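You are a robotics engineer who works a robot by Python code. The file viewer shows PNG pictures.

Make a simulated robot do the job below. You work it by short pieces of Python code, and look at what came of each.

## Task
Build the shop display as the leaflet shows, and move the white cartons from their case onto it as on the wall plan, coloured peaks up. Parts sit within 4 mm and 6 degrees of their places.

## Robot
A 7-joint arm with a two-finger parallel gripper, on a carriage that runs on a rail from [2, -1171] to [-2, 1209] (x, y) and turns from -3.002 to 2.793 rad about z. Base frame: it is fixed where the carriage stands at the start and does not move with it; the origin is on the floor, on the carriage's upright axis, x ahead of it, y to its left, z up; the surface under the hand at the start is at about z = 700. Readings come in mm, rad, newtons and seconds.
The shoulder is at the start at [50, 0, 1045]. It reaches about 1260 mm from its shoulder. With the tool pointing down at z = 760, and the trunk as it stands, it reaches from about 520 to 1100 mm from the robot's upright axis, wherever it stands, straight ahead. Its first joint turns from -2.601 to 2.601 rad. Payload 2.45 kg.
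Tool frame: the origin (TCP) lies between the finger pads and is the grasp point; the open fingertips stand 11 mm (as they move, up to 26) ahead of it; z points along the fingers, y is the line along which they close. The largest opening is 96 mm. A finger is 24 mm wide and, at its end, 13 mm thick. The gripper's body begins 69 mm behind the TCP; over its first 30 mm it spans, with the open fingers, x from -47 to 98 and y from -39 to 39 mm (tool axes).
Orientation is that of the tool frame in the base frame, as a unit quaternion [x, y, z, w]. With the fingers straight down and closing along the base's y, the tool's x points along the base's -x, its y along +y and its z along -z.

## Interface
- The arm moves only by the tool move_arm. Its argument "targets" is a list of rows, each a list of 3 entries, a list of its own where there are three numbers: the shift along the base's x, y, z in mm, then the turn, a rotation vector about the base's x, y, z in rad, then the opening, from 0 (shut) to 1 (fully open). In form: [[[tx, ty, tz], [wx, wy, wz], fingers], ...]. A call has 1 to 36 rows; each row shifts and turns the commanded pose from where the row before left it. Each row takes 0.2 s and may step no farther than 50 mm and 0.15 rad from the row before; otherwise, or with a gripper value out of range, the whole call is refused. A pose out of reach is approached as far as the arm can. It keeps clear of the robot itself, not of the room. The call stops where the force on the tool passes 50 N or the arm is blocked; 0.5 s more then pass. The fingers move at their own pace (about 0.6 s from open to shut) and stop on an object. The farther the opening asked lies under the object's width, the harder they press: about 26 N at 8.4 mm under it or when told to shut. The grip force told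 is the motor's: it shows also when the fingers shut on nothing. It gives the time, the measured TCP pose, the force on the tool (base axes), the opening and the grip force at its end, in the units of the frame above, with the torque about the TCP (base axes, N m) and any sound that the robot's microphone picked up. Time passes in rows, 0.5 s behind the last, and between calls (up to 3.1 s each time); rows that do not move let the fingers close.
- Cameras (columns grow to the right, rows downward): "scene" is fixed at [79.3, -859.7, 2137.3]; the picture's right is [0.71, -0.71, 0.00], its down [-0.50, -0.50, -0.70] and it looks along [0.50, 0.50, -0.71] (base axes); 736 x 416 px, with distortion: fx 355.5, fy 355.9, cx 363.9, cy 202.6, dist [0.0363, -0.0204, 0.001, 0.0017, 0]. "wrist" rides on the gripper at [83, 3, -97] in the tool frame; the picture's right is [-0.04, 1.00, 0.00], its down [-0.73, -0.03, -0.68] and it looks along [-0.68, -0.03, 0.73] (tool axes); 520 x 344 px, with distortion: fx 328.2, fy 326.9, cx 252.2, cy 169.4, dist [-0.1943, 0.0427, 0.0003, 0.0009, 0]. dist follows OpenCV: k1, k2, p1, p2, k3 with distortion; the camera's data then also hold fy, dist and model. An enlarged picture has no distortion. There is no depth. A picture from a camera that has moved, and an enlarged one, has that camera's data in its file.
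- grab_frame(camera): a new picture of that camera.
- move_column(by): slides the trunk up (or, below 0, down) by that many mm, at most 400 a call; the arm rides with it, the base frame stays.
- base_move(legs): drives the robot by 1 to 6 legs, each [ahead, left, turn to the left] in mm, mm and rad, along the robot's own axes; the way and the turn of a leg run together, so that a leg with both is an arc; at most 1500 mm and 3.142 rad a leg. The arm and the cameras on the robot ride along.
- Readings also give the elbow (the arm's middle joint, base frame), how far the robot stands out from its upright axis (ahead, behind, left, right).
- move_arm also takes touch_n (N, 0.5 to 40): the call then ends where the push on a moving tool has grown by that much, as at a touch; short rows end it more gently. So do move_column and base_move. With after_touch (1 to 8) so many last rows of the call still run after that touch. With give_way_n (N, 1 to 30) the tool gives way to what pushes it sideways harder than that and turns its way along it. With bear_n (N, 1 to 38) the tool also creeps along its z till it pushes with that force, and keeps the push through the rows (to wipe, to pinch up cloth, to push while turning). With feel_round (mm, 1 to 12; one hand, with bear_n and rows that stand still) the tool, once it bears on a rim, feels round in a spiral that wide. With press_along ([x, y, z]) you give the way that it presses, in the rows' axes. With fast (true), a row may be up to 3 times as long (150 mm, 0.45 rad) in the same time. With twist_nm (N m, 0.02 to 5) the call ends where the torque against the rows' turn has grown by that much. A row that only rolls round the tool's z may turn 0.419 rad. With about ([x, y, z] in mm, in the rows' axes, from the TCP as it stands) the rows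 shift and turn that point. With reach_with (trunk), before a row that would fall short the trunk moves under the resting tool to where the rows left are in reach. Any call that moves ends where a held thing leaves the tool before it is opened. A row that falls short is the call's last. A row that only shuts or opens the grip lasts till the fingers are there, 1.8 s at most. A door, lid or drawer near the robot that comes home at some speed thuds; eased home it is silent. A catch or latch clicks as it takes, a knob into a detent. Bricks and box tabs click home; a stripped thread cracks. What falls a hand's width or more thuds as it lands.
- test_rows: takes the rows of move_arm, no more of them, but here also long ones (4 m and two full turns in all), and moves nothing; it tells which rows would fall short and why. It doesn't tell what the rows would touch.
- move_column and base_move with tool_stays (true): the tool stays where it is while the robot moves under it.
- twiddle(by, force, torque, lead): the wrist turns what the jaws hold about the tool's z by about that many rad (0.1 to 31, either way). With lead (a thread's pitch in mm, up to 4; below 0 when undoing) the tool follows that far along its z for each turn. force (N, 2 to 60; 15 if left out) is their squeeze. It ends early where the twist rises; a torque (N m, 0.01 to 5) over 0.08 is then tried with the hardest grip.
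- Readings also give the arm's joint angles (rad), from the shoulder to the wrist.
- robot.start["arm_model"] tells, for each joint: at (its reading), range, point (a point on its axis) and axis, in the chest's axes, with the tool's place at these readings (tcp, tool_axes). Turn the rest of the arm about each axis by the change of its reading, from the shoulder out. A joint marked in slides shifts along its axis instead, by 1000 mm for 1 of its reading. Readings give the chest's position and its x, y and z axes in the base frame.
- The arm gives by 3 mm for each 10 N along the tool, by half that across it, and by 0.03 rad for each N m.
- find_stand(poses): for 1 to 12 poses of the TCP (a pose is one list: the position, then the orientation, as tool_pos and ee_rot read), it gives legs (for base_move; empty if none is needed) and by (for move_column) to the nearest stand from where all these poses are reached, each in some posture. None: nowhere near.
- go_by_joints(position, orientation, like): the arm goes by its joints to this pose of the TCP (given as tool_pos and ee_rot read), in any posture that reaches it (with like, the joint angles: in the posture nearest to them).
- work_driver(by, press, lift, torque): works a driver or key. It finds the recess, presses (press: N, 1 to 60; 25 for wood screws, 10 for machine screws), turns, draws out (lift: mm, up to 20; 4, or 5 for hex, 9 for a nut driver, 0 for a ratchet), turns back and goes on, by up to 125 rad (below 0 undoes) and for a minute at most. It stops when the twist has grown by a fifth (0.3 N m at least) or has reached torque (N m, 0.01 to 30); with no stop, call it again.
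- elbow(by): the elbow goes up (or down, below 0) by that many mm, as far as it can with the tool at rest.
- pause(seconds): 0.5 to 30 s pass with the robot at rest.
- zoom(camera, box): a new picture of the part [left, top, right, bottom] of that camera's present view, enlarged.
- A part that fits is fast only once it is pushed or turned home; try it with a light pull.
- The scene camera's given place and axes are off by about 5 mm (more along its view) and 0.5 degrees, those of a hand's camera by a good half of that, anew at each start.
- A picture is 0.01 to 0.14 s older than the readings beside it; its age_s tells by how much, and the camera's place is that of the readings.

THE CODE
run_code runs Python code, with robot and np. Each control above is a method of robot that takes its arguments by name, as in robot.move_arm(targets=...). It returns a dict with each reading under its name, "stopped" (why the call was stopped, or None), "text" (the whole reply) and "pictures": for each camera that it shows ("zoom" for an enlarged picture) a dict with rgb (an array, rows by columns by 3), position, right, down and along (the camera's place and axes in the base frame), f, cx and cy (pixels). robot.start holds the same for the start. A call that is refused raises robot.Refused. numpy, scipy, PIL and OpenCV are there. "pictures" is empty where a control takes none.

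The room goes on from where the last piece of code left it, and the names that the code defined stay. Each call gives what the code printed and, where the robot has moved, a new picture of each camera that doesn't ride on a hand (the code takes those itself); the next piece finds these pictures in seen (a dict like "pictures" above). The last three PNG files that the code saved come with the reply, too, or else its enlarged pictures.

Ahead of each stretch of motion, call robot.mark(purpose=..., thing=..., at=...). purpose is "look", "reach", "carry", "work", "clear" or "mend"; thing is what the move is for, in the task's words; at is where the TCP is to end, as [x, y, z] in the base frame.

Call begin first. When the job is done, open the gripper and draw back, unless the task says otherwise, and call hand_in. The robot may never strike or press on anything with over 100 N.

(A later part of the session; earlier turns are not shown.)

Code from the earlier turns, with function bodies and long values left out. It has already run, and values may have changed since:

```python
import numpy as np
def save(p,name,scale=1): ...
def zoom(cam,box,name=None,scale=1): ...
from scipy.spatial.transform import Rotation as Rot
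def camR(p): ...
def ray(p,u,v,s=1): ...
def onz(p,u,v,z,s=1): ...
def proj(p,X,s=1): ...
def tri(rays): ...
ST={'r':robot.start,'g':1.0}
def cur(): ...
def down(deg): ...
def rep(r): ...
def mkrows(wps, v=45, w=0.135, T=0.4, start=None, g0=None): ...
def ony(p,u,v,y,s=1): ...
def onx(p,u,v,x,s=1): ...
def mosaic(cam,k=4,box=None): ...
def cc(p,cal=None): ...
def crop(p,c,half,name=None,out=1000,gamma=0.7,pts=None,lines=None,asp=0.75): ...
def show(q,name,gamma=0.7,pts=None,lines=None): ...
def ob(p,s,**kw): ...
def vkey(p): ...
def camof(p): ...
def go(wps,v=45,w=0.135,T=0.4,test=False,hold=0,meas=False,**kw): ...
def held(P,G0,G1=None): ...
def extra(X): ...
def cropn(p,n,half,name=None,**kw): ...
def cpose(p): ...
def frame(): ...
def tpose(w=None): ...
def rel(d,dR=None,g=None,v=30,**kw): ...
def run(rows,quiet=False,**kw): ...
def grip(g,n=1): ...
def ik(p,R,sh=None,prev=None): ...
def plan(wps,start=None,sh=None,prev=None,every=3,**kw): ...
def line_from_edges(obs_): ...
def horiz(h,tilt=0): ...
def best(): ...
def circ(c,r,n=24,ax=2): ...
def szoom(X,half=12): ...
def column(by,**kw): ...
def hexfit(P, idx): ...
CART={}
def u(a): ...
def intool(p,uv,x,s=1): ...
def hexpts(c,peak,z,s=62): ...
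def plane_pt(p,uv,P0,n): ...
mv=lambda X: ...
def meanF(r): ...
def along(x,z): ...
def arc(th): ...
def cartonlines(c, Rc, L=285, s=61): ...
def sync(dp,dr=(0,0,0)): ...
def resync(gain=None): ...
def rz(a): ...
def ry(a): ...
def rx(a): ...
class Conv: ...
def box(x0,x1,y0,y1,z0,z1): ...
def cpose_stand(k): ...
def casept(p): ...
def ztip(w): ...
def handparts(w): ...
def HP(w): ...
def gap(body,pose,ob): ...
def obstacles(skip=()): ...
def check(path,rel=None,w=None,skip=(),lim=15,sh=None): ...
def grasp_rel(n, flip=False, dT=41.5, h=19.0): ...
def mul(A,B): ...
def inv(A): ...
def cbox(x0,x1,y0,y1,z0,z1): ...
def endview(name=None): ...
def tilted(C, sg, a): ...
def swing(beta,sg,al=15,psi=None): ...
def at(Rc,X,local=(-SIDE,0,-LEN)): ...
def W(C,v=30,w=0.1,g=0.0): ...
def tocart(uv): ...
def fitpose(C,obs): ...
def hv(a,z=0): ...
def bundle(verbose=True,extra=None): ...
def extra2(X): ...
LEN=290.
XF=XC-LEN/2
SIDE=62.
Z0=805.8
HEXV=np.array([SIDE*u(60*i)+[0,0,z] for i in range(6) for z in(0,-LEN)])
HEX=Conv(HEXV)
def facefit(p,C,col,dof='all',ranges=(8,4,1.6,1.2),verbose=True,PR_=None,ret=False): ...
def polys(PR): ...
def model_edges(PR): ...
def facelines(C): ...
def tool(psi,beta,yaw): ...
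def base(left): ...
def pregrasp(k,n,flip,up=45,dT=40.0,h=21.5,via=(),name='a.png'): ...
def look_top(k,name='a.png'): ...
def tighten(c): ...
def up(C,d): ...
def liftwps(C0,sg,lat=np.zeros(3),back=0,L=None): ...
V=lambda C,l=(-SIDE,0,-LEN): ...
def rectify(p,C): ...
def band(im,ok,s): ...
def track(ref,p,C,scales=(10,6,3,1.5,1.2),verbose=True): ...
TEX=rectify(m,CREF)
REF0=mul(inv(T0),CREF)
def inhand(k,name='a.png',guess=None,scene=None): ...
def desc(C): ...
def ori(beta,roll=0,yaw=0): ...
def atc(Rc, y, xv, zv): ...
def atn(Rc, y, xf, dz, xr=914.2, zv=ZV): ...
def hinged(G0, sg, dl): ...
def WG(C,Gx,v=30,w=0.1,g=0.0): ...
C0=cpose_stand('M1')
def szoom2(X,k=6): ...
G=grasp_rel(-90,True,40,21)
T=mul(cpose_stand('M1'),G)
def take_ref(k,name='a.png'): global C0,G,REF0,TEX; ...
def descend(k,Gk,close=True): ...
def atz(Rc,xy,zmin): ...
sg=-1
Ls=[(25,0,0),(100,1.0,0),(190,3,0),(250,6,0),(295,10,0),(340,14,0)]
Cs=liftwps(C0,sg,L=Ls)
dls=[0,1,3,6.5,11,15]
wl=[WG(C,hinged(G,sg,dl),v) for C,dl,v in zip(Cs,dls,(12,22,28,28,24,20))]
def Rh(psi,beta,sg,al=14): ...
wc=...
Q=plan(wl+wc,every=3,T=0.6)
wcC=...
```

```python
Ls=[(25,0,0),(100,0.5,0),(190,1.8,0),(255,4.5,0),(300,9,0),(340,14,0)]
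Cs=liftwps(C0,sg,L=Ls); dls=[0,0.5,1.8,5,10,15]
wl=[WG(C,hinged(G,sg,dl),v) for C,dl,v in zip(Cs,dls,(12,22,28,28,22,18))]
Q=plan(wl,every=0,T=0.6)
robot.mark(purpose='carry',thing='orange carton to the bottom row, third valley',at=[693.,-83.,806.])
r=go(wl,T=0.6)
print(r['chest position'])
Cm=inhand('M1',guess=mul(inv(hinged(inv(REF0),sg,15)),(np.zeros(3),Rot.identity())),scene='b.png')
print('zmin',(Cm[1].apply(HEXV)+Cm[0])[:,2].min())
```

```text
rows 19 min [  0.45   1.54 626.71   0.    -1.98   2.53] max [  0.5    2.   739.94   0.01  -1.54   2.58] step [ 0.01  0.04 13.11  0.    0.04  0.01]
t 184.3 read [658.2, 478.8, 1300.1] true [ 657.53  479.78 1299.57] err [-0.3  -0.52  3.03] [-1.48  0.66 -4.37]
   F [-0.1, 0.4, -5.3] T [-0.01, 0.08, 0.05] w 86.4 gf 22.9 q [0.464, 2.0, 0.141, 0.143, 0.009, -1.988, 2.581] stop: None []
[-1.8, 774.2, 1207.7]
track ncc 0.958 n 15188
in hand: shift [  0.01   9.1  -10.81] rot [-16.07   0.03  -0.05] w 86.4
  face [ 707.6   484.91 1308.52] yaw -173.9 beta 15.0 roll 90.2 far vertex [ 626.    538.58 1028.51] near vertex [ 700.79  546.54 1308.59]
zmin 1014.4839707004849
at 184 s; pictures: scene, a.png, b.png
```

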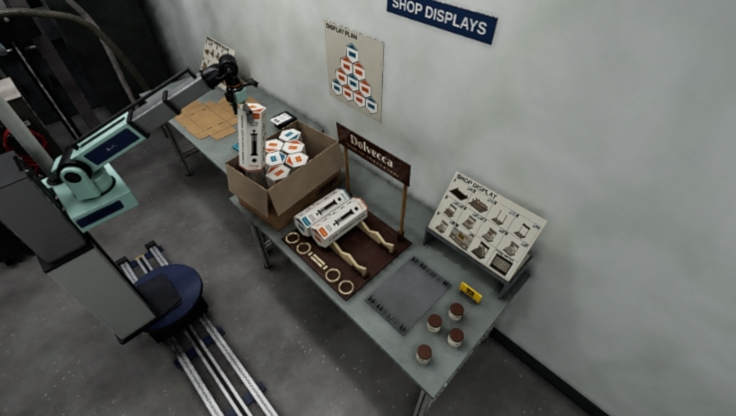

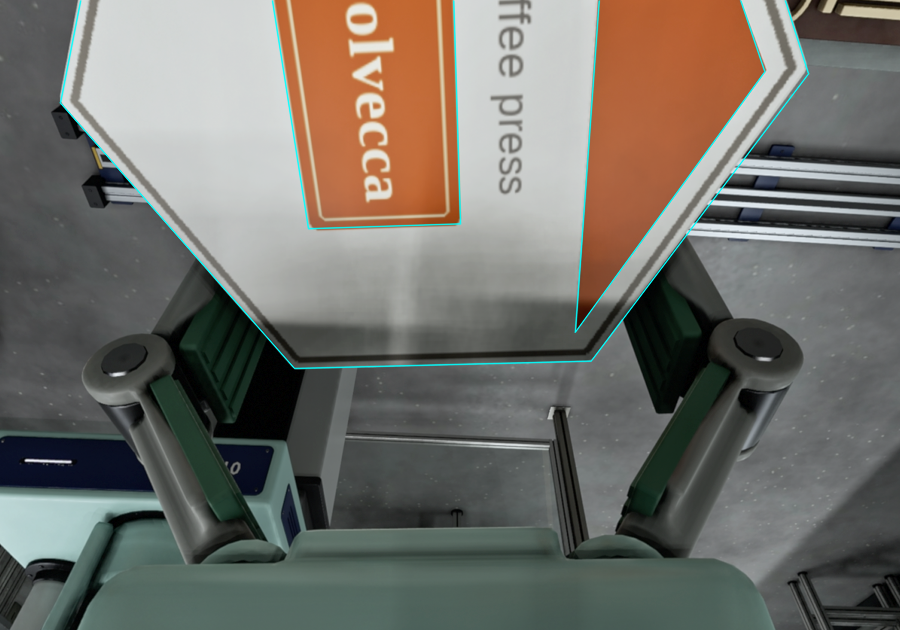

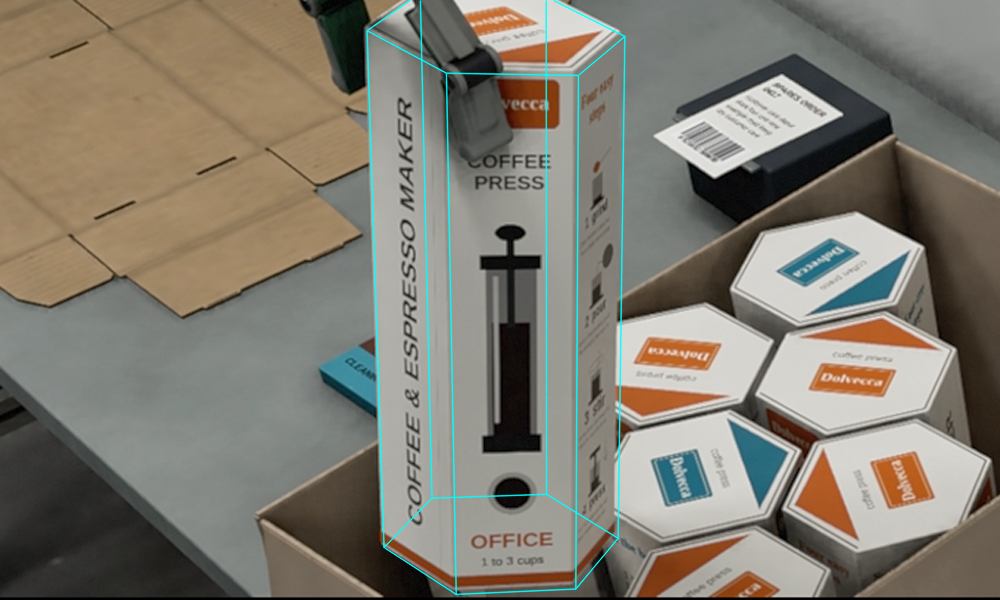

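```python
y0=-42.65
wc=[WG(atz(Rh(-55,0,sg),(725,420),1021),hinged(G,sg,12),24),
    WG(atz(Rh(-20,5,sg),(775,300),1021),hinged(G,sg,2),30),
    W(atz(Rh(5,18,sg),(790,150),1012),32),
    W(atz(Rh(14,40,sg),(795,-5),945),32),
    W(at(Rh(14,56,sg),(925,y0-16,850)),22)]
Q=plan(wc,every=0,T=0.6); print(Q[:,4].min()); res=check(ST['path'][14:],rel=inv(G),w=88,skip=('M1',),lim=25)
r=go(wc,T=0.6)
Cm=inhand('M1',guess=REF0,scene='b.png')
```

```text
rows 33 min [  0.45   1.53 739.57  -0.18  -1.98   0.14] max [  1.03   2.   985.68   0.93  -1.06   2.58] step [ 0.04  0.03 16.05  0.08  0.06  0.11]
-1.9816979958131158
close: []
t 191.7 read [734.5, -84.1, 1055.1] true [ 733.62  -83.73 1052.96] err [-1.57 -3.81  1.95] [0.92 6.34 0.56]
   F [-0.4, 0.7, -5.7] T [-0.18, 0.51, -0.02] w 82.4 gf 25.1 q [1.044, 1.536, 0.264, 0.265, 0.92, -1.068, 0.152] stop: None []
track ncc 0.979 n 15621
in hand: shift [ 0.19  6.86 -5.98] rot [-3.58  1.95  3.56] w 82.4
  face [ 721.09  -34.55 1054.35] yaw -7.3 beta 55.7 roll 15.6 far vertex [923.12 -77.21 841.49] near vertex [ 685.56  -46.75 1005.02]
at 192 s; pictures: scene, a.png, b.png
```

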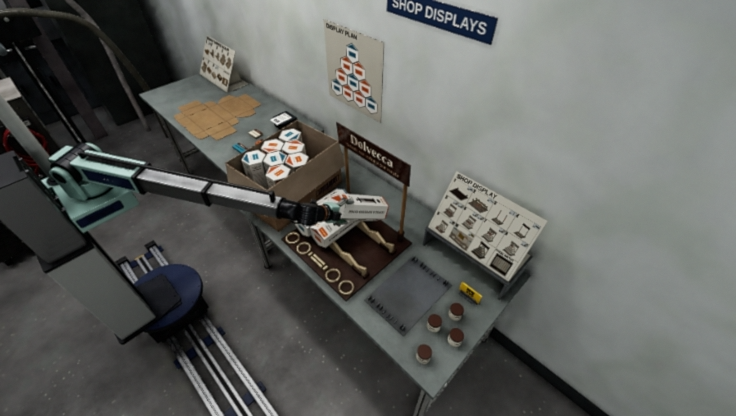

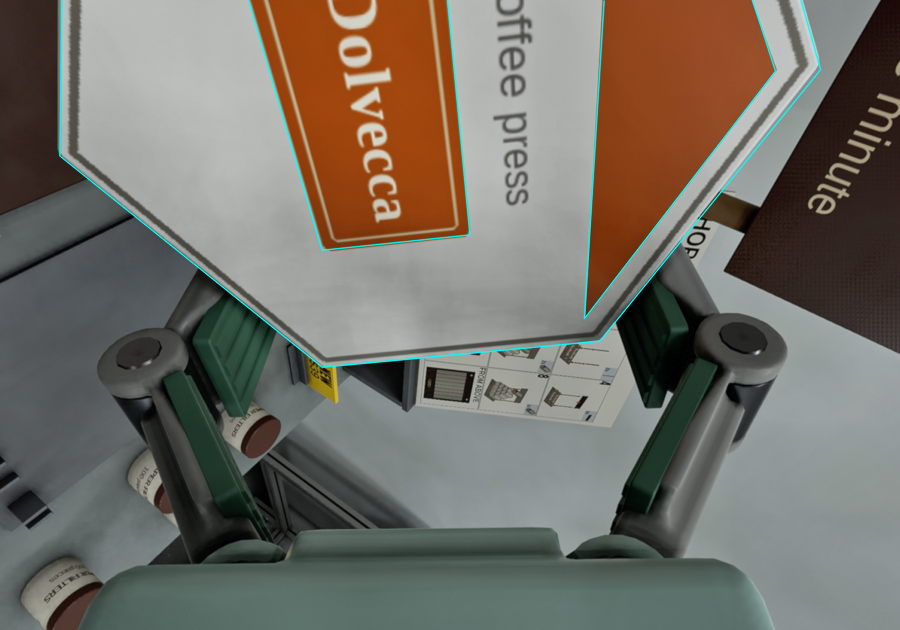

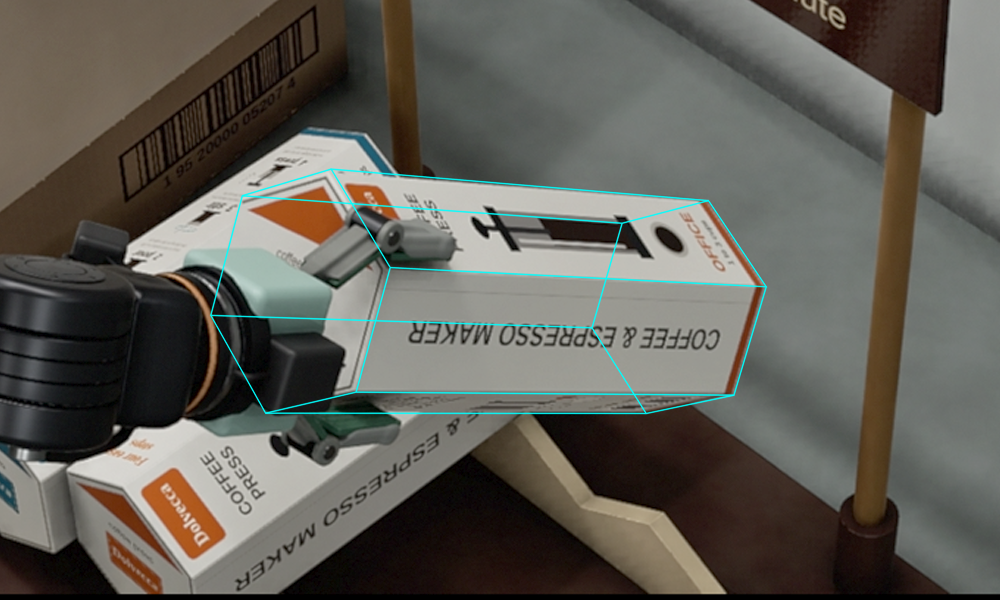

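```python
G=mul(inv(Cm),ST['cmd'])
wp=[W(atc(ori(68,9),y0-10,945,835),20,0.07),W(atc(ori(80,4),y0-5,959,820),16,0.06)]
Q=plan(wp,every=0,T=0.6); res=check(ST['path'],rel=inv(G),w=82,skip=('M1',),lim=20)
r=go(wp,T=0.6)
Cm=inhand('M1',scene='b.png')
```

```text
rows 11 min [  1.03   1.32 985.37   0.93  -1.15  -0.21] max [   1.11    1.53 1014.42    1.53   -1.06    0.14] step [0.01 0.03 6.69 0.09 0.02 0.06]
close: [(12.9, 11, ('CARTON', 'M4'))]
t 195.0 read [703.7, -94.9, 929.9] true [703.54 -94.24 928.18] err [ 0.6  -2.57  0.88] [1.7  2.59 1.08]
   F [-0.5, 0.2, -4.5] T [-0.22, 0.6, 0.02] w 81.7 gf 23.0 q [1.115, 1.325, 0.278, 0.279, 1.525, -1.148, -0.202] stop: None []
track ncc 0.975 n 15083
in hand: shift [ 0.24  8.27 -7.43] rot [-4.53  2.77  4.57] w 81.7
  face [688.22 -45.11 930.83] yaw -1.0 beta 79.4 roll 5.1 far vertex [961.7  -55.63 816.63] near vertex [676.73 -50.45 870.14]
at 195 s; pictures: scene, a.png, b.png
```

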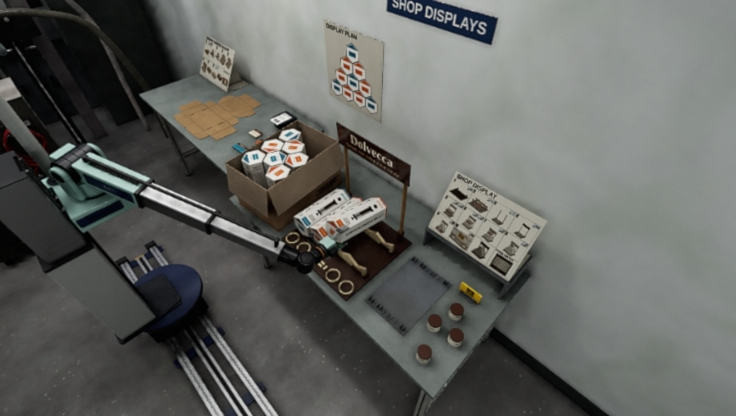

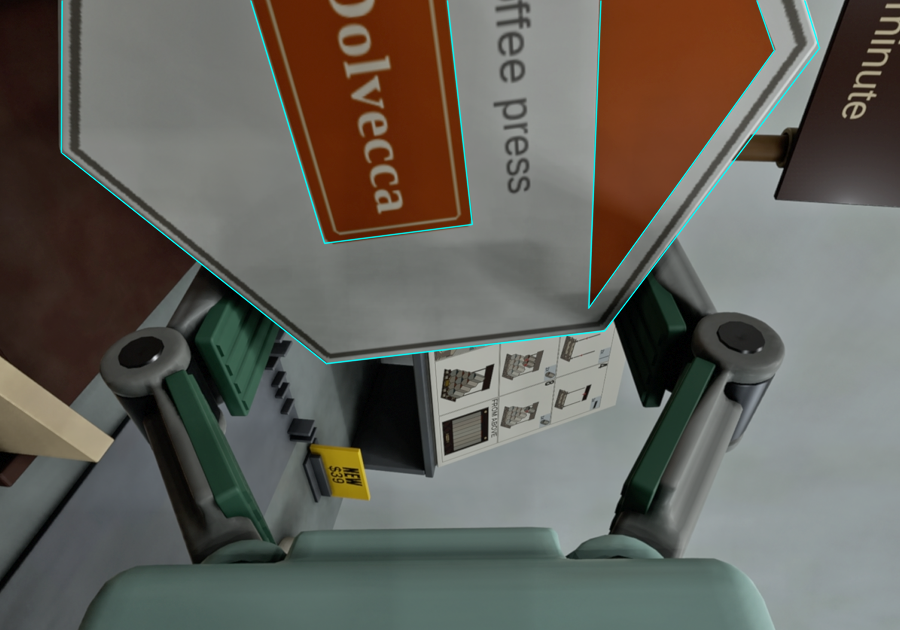

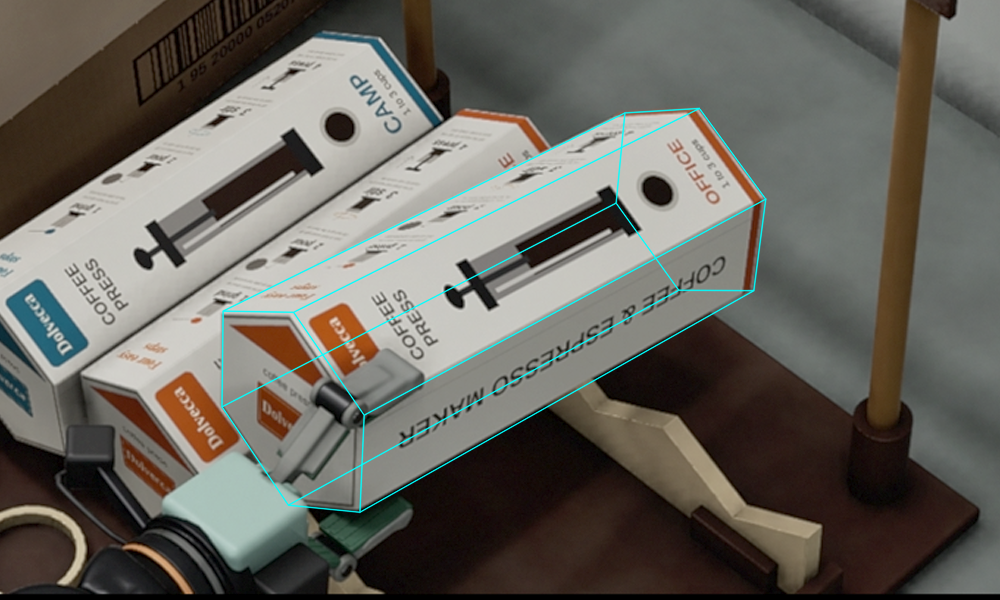

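```python
G=mul(inv(Cm),ST['cmd'])
XP=XF+1.5
wp=[W(atn(ori(83,2.5),y0-3,XP+5,28),14,0.05),W(atn(ori(86.5,0.8),y0-1.0,XP+1.5,5),9,0.04),W((np.array([XP,y0,Z0-1.5]),ori(89.3)),6,0.03)]
Q=plan(wp,every=0,T=0.5); res=check(ST['path'],rel=inv(G),w=82,skip=('M1',),lim=12)
t=go(wp,T=0.5,test=True)
print(robot.start['arm_model'])
```

```text
rows 16 min [   1.11    1.17 1014.42    1.53   -1.24   -0.37] max [   1.12    1.32 1062.53    1.77   -1.15   -0.21] step [0.   0.01 4.6  0.02 0.01 0.01]
close: [(-3.2, 16, ('CARTON', 'br1')), (-3.2, 16, ('CARTON', 'br2')), (-1.2, 16, ('CARTON', 'fr1')), (-1.2, 16, ('CARTON', 'fr2')), (1.9, 16, ('CARTON', 'M4')), (5.9, 16, ('fingm', 'fr1')), (8.9, 16, ('linkm', 'rings'))]
16 rows
would fall short: row 13, 15 (row 13: joint 3, 4 at its end (1 is at the shoulder); short by 6.0 mm and 0.017 rad; the last pose is in reach with the trunk moved by -50.0 mm; with reach_with the robot looks for a place from which the rows are in reach)
{'at': [0.12741, 1.9525, 0.13038, 0.1761, 0.0, -1.9525, -0.12723], 'range': [[-2.56563, 2.56563], [0.66323, 2.40855], [0.0, 0.29671], [0.0, 0.29671], [-2.86234, 2.86234], [-2.00713, 2.00713], [-3.00197, 3.00197]], 'point': [[50.0, 0.0, -130.0], [50.0, 0.0, 0.0], [483.0, -55.4, 175.2], [663.5, -78.6, 248.2], [663.5, -78.6, 248.2], [755.6, -90.3, 285.5], [755.6, -90.3, 220.5]], 'axis': [[0.0, 0.0, -1.0], [-0.127, -0.9919, 0.0], [0.9205, -0.1179, 0.3725], [0.9205, -0.1179, 0.3725], [0.9205, -0.1179, 0.3725], [-0.127, -0.9919, 0.0], [0.0, 0.0, -1.0]], 'slides': [False, False, True, True, False, False, False], 'tcp': [755.6, -90.4, 68.9], 'tool_axes': [[-1.0, 0.0001, 0.0], [0.0001, 1.0, 0.0], [0.0, 0.0, -1.0]]}
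at 195 s; pictures: scene
```

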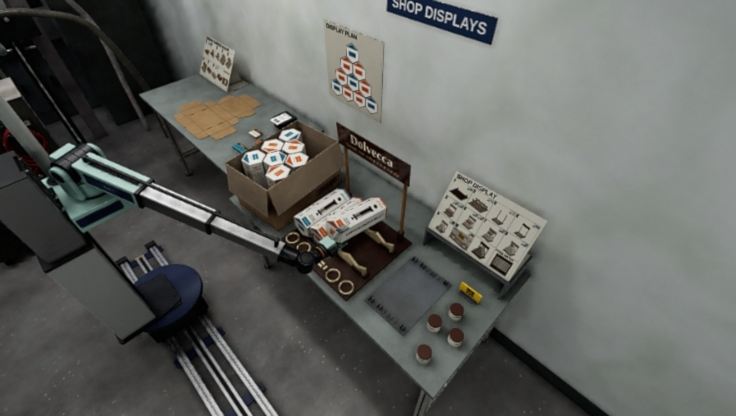

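```python
def base_stay(left):
    p0=tpose(); r=robot.base_move(legs=[[0,float(left),0]],tool_stays=True); ST['r']=r; p1=tpose()
    print(r['robot x, y, heading'],r['chest position'],'moved',p1[0]-p0[0],(p1[1]*p0[1].inv()).as_rotvec()*1e3,'err',p1[0]-ST['cmd'][0],r['stopped'],r['clock'],r['gripper_width']); return r
r=base_stay(-58)
Cm=inhand('M1',name=None,scene='b.png'); print(cur()[0],tpose()[0],ST['cmd'][0])
```

```text
[-1.7, 714.9, 0.005] [-1.8, 717.2, 1208.0] moved [1.35 2.84 0.74] [-1.92 -3.48 -0.03] err [1.95 0.26 1.62] None 196.9 81.2
track ncc 0.976 n 14172
in hand: shift [  0.28  10.61 -10.58] rot [-8.58  3.28  4.66] w 81.2
  face [691.85 -41.04 931.1 ] yaw -5.1 beta 79.3 roll 6.0 far vertex [963.59 -71.99 816.47] near vertex [679.82 -46.47 870.53]
[704.5 -93.1 931.5] [704.89 -91.41 928.92] [702.94 -91.67 927.3 ]
at 197 s; pictures: scene, b.png
```

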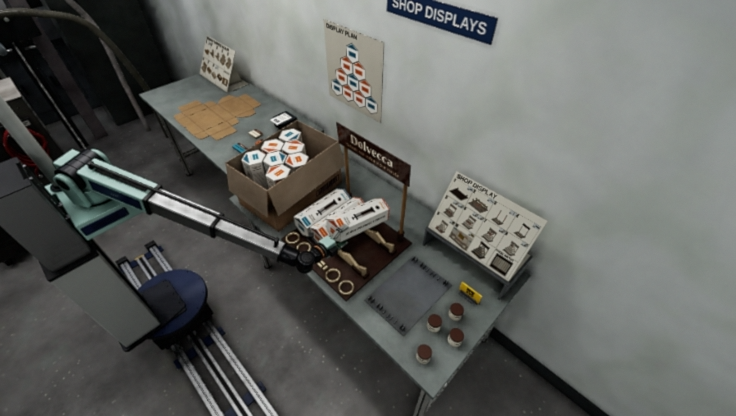

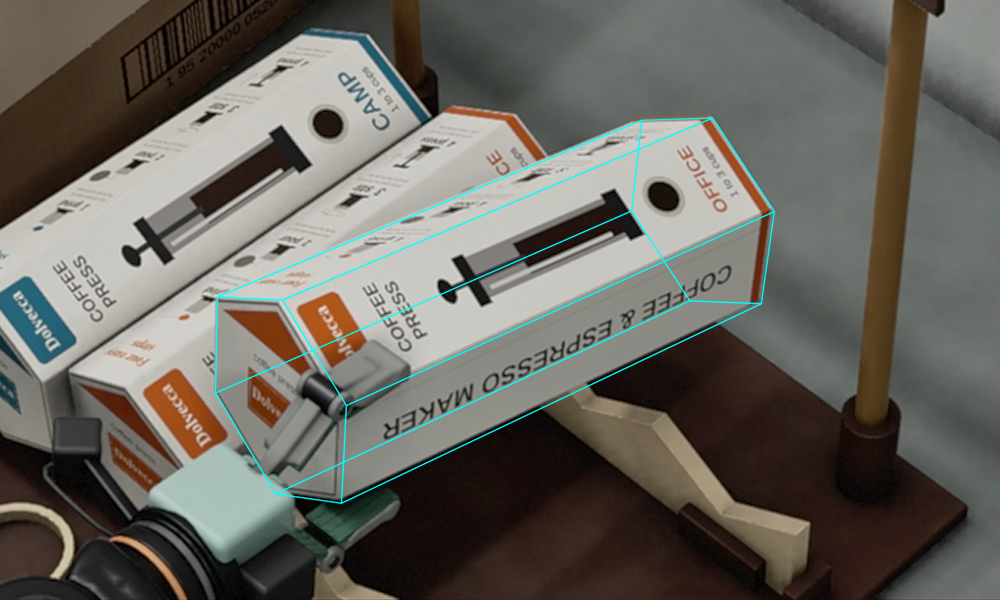

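```python
resync(0.4)
Cm=mul(best(),ST['rel']); G=mul(inv(Cm),ST['cmd']); print(inv(ST['rel'])[0])
wp=[W(atn(ori(81,3.5,-1),y0-6,XP+7,55),12,0.04),W(atn(ori(85,1.8,-0.3),y0-3,XP+3,12),11,0.04)]
Q=plan(wp,every=0,T=0.5); res=check(ST['path'],rel=inv(G),w=82,skip=('M1',),lim=12)
r=go(wp,T=0.5)
Cm=inhand('M1',name=None,scene='b.png'); print(inv(ST['rel'])[0])
```

```text
resync [ 1.75 -0.59  2.91] [ 0.26 -0.97  1.98]
[ -3.91 -49.58 -16.84]
rows 11 min [  1.08   1.2  966.23   1.54  -1.25  -0.32] max [   1.1     1.31 1015.17    1.67   -1.12   -0.22] step [0.   0.01 7.56 0.02 0.03 0.01]
close: [(3.6, 10, ('CARTON', 'M4')), (6.8, 11, ('fingm', 'fr1')), (7.5, 11, ('CARTON', 'br1')), (10.9, 11, ('CARTON', 'br2'))]
t 200.1 read [696.1, -105.0, 843.4] true [ 694.32 -104.58  842.01] err [  0.   -10.7    8.71] [ 36.71 -15.92 -21.99]
   F [2.0, -22.1, 9.8] T [1.13, -0.05, -0.41] w 69.2 gf 25.6 q [1.11, 1.206, 0.278, 0.279, 1.695, -1.239, -0.291] stop: None []
track ncc 0.102 n 18879
in hand: shift [ 7.3  14.09 -8.99] rot [-4.13 22.6  -6.43] w 69.2
  face [677.54 -48.56 851.76] yaw 6.3 beta 66.2 roll -11.0 far vertex [915.64 -10.35 679.16] near vertex [651.85 -39.51 796.06]
[  3.92 -54.44 -15.43]
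at 200 s; pictures: scene, b.png
```

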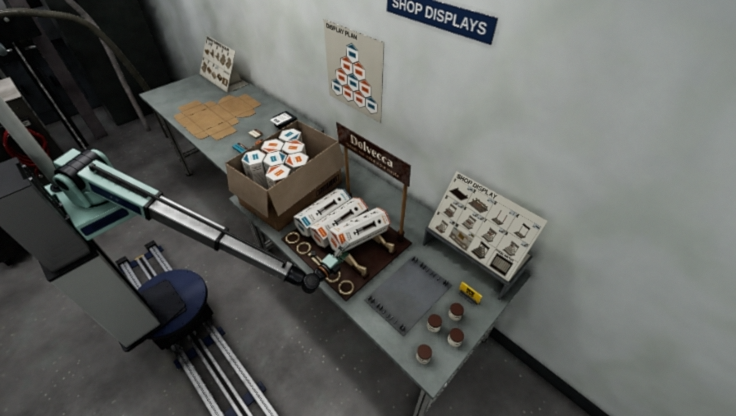

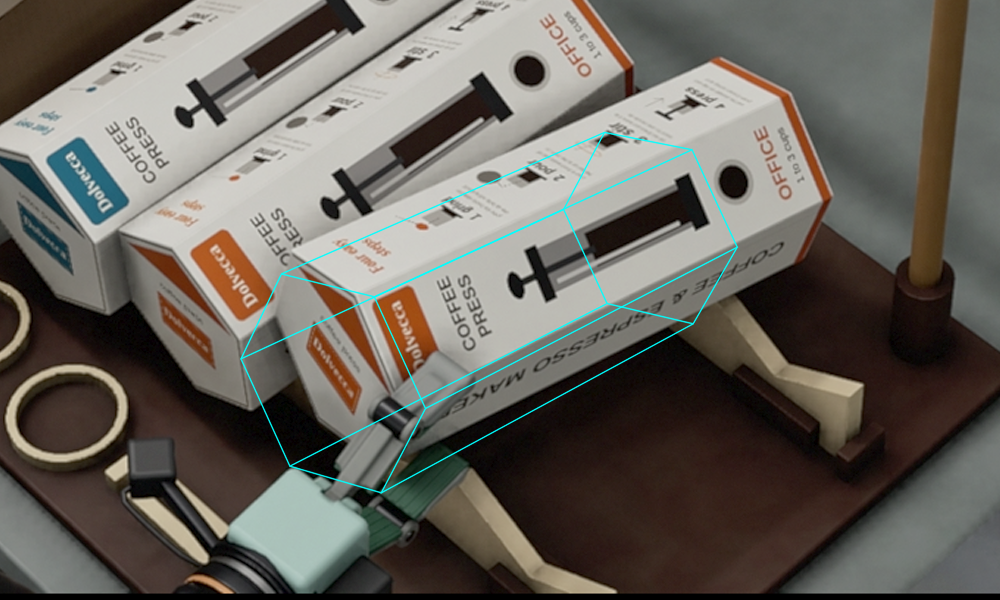

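```python
m=ST['m']
cropn(m,(0,0),0.8,'a.png',out=1200,asp=0.7,gamma=0.7)
z=szoom((740,-50,800)); q1=crop(z,(720,-50,800),170,'b.png',asp=0.8)
z2=szoom((900,-60,800)); q2=crop(z2,(920,-60,800),170,'c.png',asp=0.8)
print(r['text'])
```

```text
clock: 200.1
tool_pos: [696.1, -105.0, 843.4]
ee_rot: [0.496, 0.507, 0.548, 0.443]
contact_force: [2.0, -22.1, 9.8]
ft_torque: [1.13, -0.05, -0.41]
gripper_width: 69.2
finger_force: 25.6
joint angles: [1.11, 1.206, 0.278, 0.279, 1.695, -1.239, -0.291]
elbow: [438.0, -46.6, 880.2]
joints allow a turn about the tool's z of: [3.316, -2.618]
trunk travel left (down, up): [-712.0, -2.0]
robot x, y, heading: [-1.7, 714.7, 0.005]
stands out: [710.0, 267.0, 704.0, 2098.0]
chest position: [-1.2, 715.2, 1207.2]
chest axes: [[0.9999, 0.0109, 0.0005], [-0.0109, 0.9999, 0.0008], [-0.0005, -0.0008, 1.0]]
at 200 s; pictures: a.png, b.png, c.png
```

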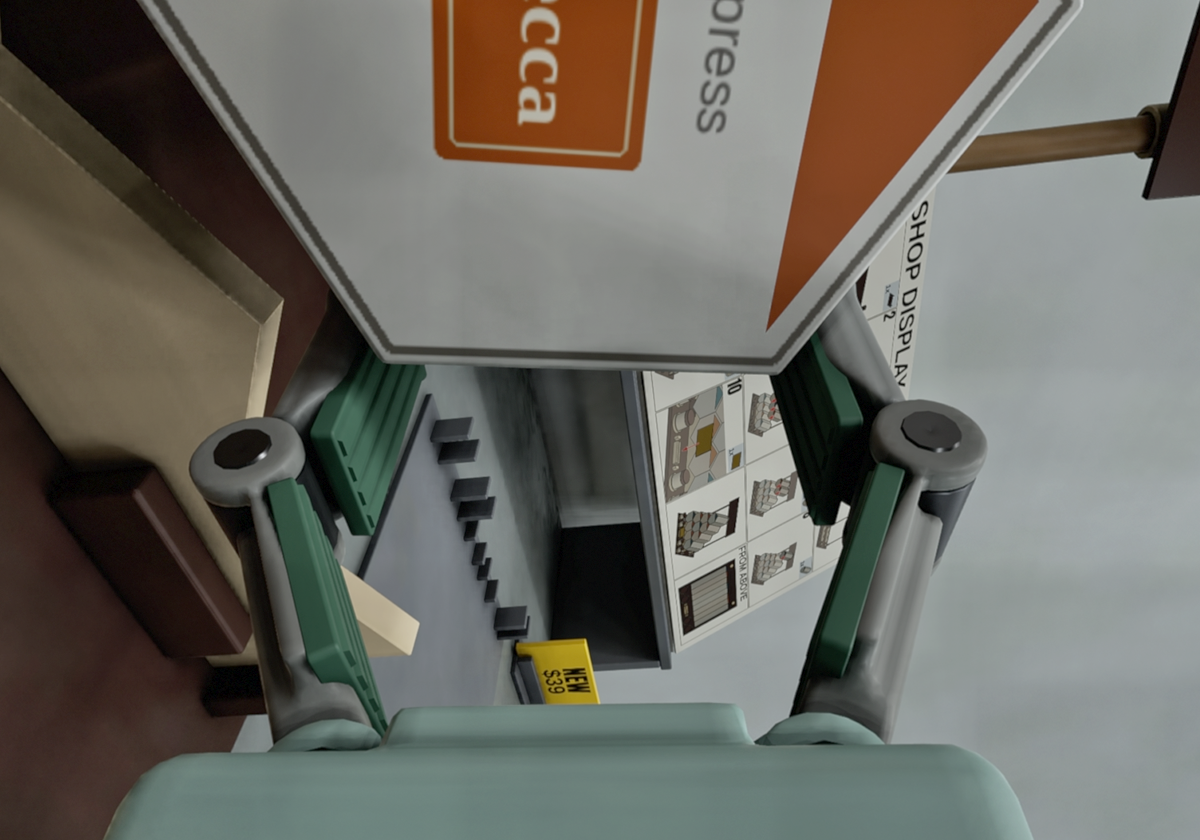

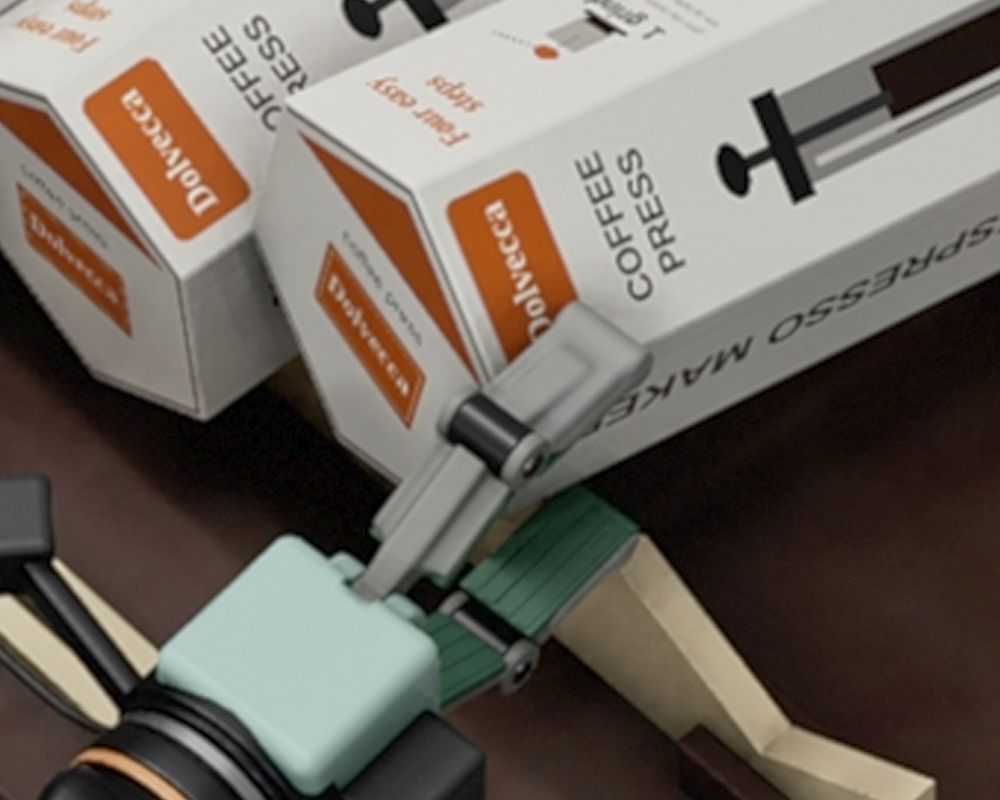

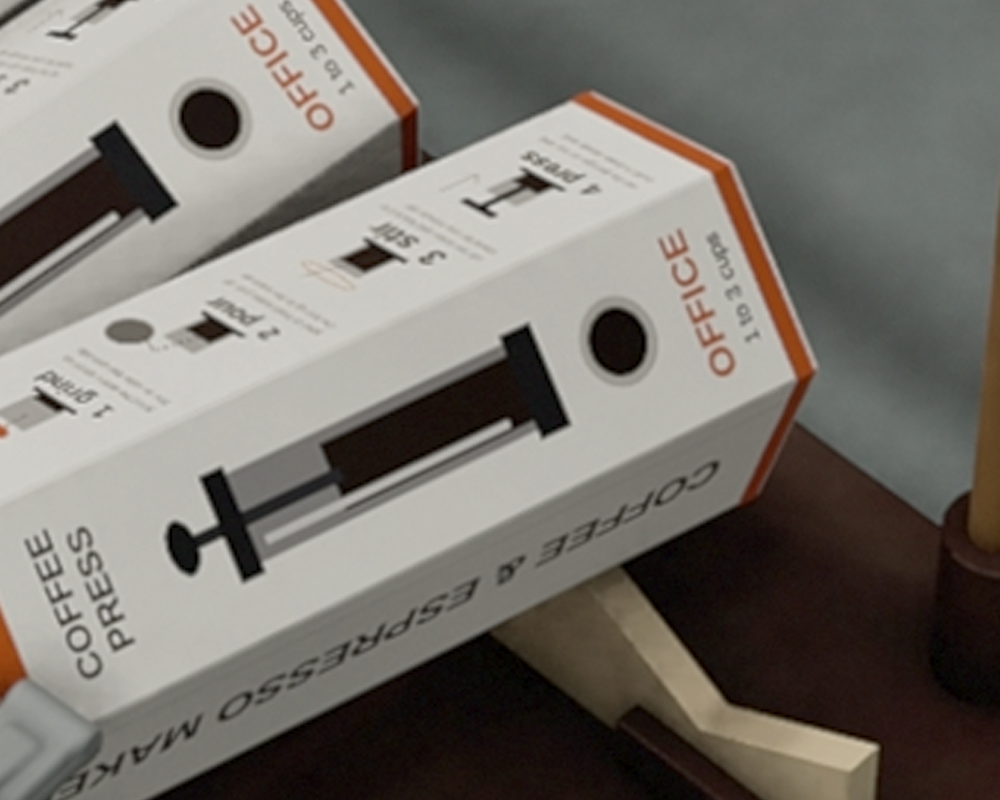

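```python
qa=cropn(m,(0,0),0.8,None,out=1200,asp=0.7)
obs=[(q1,hv(0),(412,185)),(q1,hv(60),(288,103)),(q1,hv(120),(255,232)),(q1,hv(180),(338,440)),
(q2,hv(60,-LEN),(588,90)),(q2,hv(0,-LEN),(728,160)),(q2,hv(-60,-LEN),(817,368)),(q2,hv(-120,-LEN),(752,500)),
(qa,hv(-60),(778,372)),(qa,hv(-120),(384,362)),(qa,hv(0),(1083,0))]
Cx=fitpose((np.array([680,-40,840.]),ori(85,-10,-8)),obs); desc(Cx)
Ct=track(TEX,m,Cx); desc(Ct)
Tm=tpose(m); print('tool in carton',mul(inv(Ct),Tm)[0],(mul(inv(REF0),mul(inv(Tm),Ct)))[1].as_rotvec(degrees=True))
o=obstacles(('M1',))
for n_,ob in o.items():
    d=gap(HEX,Ct,ob)
    if d<15: print('carton',n_,d)
    for hn,h in HP(69).items():
        d=gap(h,Tm,ob)
        if d<15: print(hn,n_,d)
for xx in (724.1,914.2):
    ax=Ct[1].apply([0,0,-1]); 
    print(xx,[np.round((lambda v:v+ax*(xx-v[0])/ax[0])(V(Ct,hv(a)))[1:],1) for a in range(0,360,60)])
crop(szoom((800,-20,800)),(800,-20,800),340,'b.png',lines=cartonlines(*Ct,L=LEN,s=SIDE)+cartonlines(*CART['M4']['pose'],L=LEN,s=SIDE),asp=0.6)
```

```text
fit max 1.642300493494974
  face [688.61 -40.99 854.13] yaw -6.8 beta 82.0 roll -11.1 far vertex [966.85 -62.14 753.73] near vertex [681.66 -28.1  793.88]
track ncc 0.958 n 10527
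  face [689.15 -41.94 855.06] yaw -6.4 beta 81.5 roll -12.2 far vertex [966.7  -60.1  752.21] near vertex [681.71 -27.89 795.14]
tool in carton [  2.2  -62.62 -13.97] [-14.47   5.9   -7.9 ]
carton br1 -2.1895063865759994
carton M4 -2.975260312359296
724.1 [array([-59.1, 910.8]), array([  0.3, 892.7]), array([ 13.5, 831.7]), array([-32.7, 788.8]), array([-92.1, 806.9]), array([-105.3,  867.9])]
914.2 [array([-80.6, 882.2]), array([-21.2, 864.1]), array([ -8., 803.]), array([-54.2, 760.1]), array([-113.6,  778.3]), array([-126.8,  839.3])]
at 200 s; pictures: b.png
```

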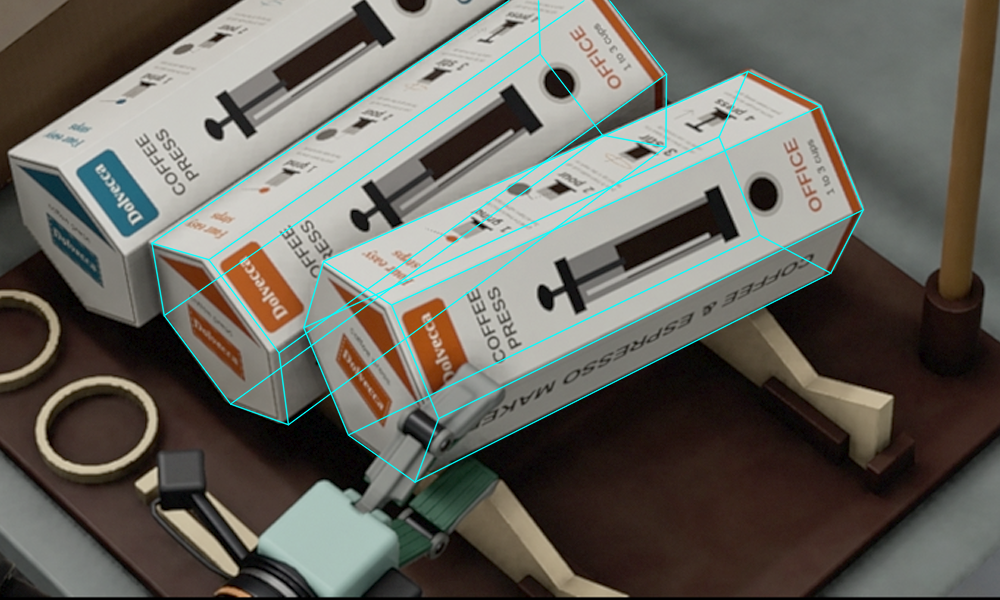

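```python
ST['rel']=mul(inv(Tm),Ct)
robot.mark(purpose='mend',thing='orange carton that slipped in the fingers, into the third valley',at=[692.,-106.,812.])
Ta=tpose(); G=mul(inv(Ct),Ta)
def pose_fb(roll,yf,zf,yb,zb,xf):
    # axis through (724.1,yf,zf) and (914.2,yb,zb)
    d=np.array([190.1,yb-yf,zb-zf]); d/=np.linalg.norm(d); Rc=ori(np.degrees(np.arccos(-d[2])),roll,np.degrees(np.arctan2(d[1],d[0])))
    return np.array([724.1,yf,zf])+d*(xf-724.1)/d[0],Rc
def axis_at(C):
    ax=C[1].apply([0,0,-1]); return [np.round((C[0]+ax*(xx-C[0][0])/ax[0])[1:],1) for xx in (724.1,914.2)]
print(axis_at(Ct))
C1=pose_fb(-5,-49,845,-67.4,820.5,688)
wp=[(Ta[0]+[0,-1,0],Ta[1],0.0,6,0.025),W(C1,5,0.04)]
Q=plan(wp,every=0,T=0.3)
r=go(wp,T=0.3,hold=2); print(meanF(r))
Cm=inhand('M1',scene='b.png'); print(inv(ST['rel'])[0],axis_at(Cm),axis_at(mul(tpose(),ST['rel'])))
```

```text
[array([-45.9, 849.8]), array([-67.4, 821.2])]
rows 8 min [   1.1     1.2  1012.97    1.67   -1.27   -0.4 ] max [   1.1     1.21 1024.9     1.69   -1.24   -0.3 ] step [0.   0.   2.14 0.01 0.01 0.03]
clock: 202.6
tool_pos: [695.5, -115.6, 851.4]
ee_rot: [0.461, 0.541, 0.525, 0.469]
contact_force: [-2.1, -9.5, -0.3]
mean force: [0.41, -6.42, 2.06]
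ft_torque: [0.0, 0.01, -0.47]
gripper_width: 0.4
finger_force: 20.4
joint angles: [1.115, 1.22, 0.283, 0.284, 1.677, -1.257, -0.391]
elbow: [438.9, -57.1, 886.0]
joints allow a turn about the tool's z of: [3.316, -2.618]
trunk travel left (down, up): [-713.0, -3.0]
robot x, y, heading: [-1.7, 714.7, 0.005]
stands out: [714.0, 267.0, 704.0, 2098.0]
chest position: [-0.8, 715.6, 1207.1]
chest axes: [[0.9999, 0.0107, 0.0002], [-0.0107, 0.9999, 0.0005], [-0.0002, -0.0005, 1.0]]
stopped in row 10: the held thing left the tool; the commanded pose is now the measured one
t 202.6 read [695.5, -115.6, 851.4] true [ 695.13 -113.87  850.48] err [0. 0. 0.] [0. 0. 0.]
   F [-2.1, -9.5, -0.3] T [0.0, 0.01, -0.47] w 0.4 gf 20.4 q [1.115, 1.22, 0.283, 0.284, 1.677, -1.257, -0.391] stop: stopped in row 10: the held thing left the tool; the commanded pose is now the measured one []
['mean force: [0.41, -6.42, 2.06]']
track ncc 0.074 n 19648
in hand: shift [  3.82   7.19 -49.8 ] rot [-65.08 -13.09  -0.16] w 0.4
  face [718.5  -62.41 853.3 ] yaw -57.9 beta 101.3 roll -5.7 far vertex [ 881.35 -310.23  849.8 ] near vertex [730.14 -69.42 792.81]
[ -3.97 -47.99 -30.59] [array([-71.3, 855.4]), array([-374.1,  927.1])] [array([-70.9, 855.1]), array([-373.9,  926.9])]
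at 203 s; pictures: scene, a.png, b.png
```

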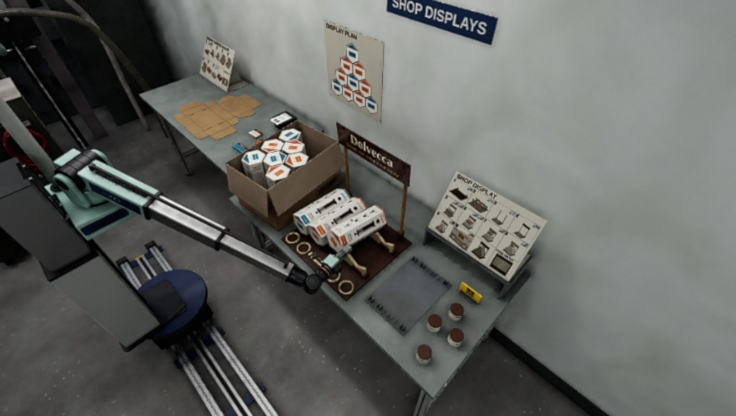

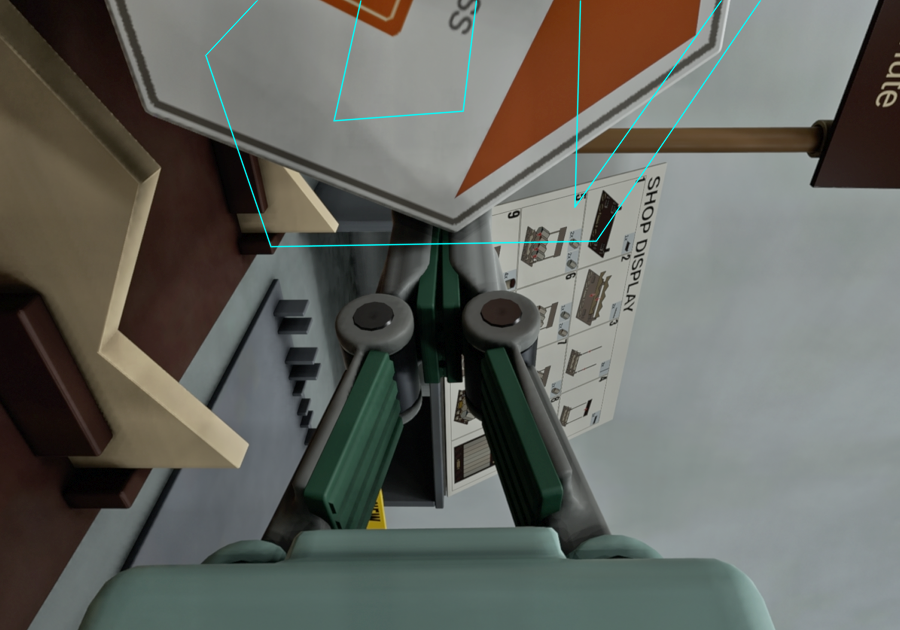

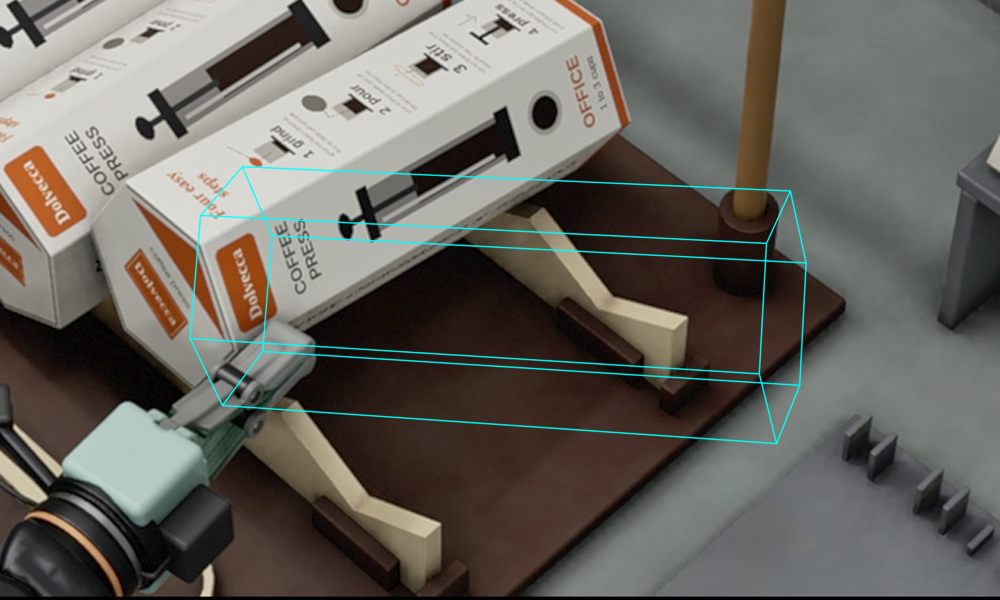

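```python
m=ST['m']
qa=cropn(m,(0,0),0.8,'a.png',out=1200,asp=0.7,gamma=0.7)
z=szoom((740,-50,800)); q1=crop(z,(720,-50,800),170,'b.png',asp=0.8)
z2=szoom((900,-60,800)); q2=crop(z2,(920,-60,800),170,'c.png',asp=0.8)
```

```text
at 203 s; pictures: a.png, b.png, c.png
```

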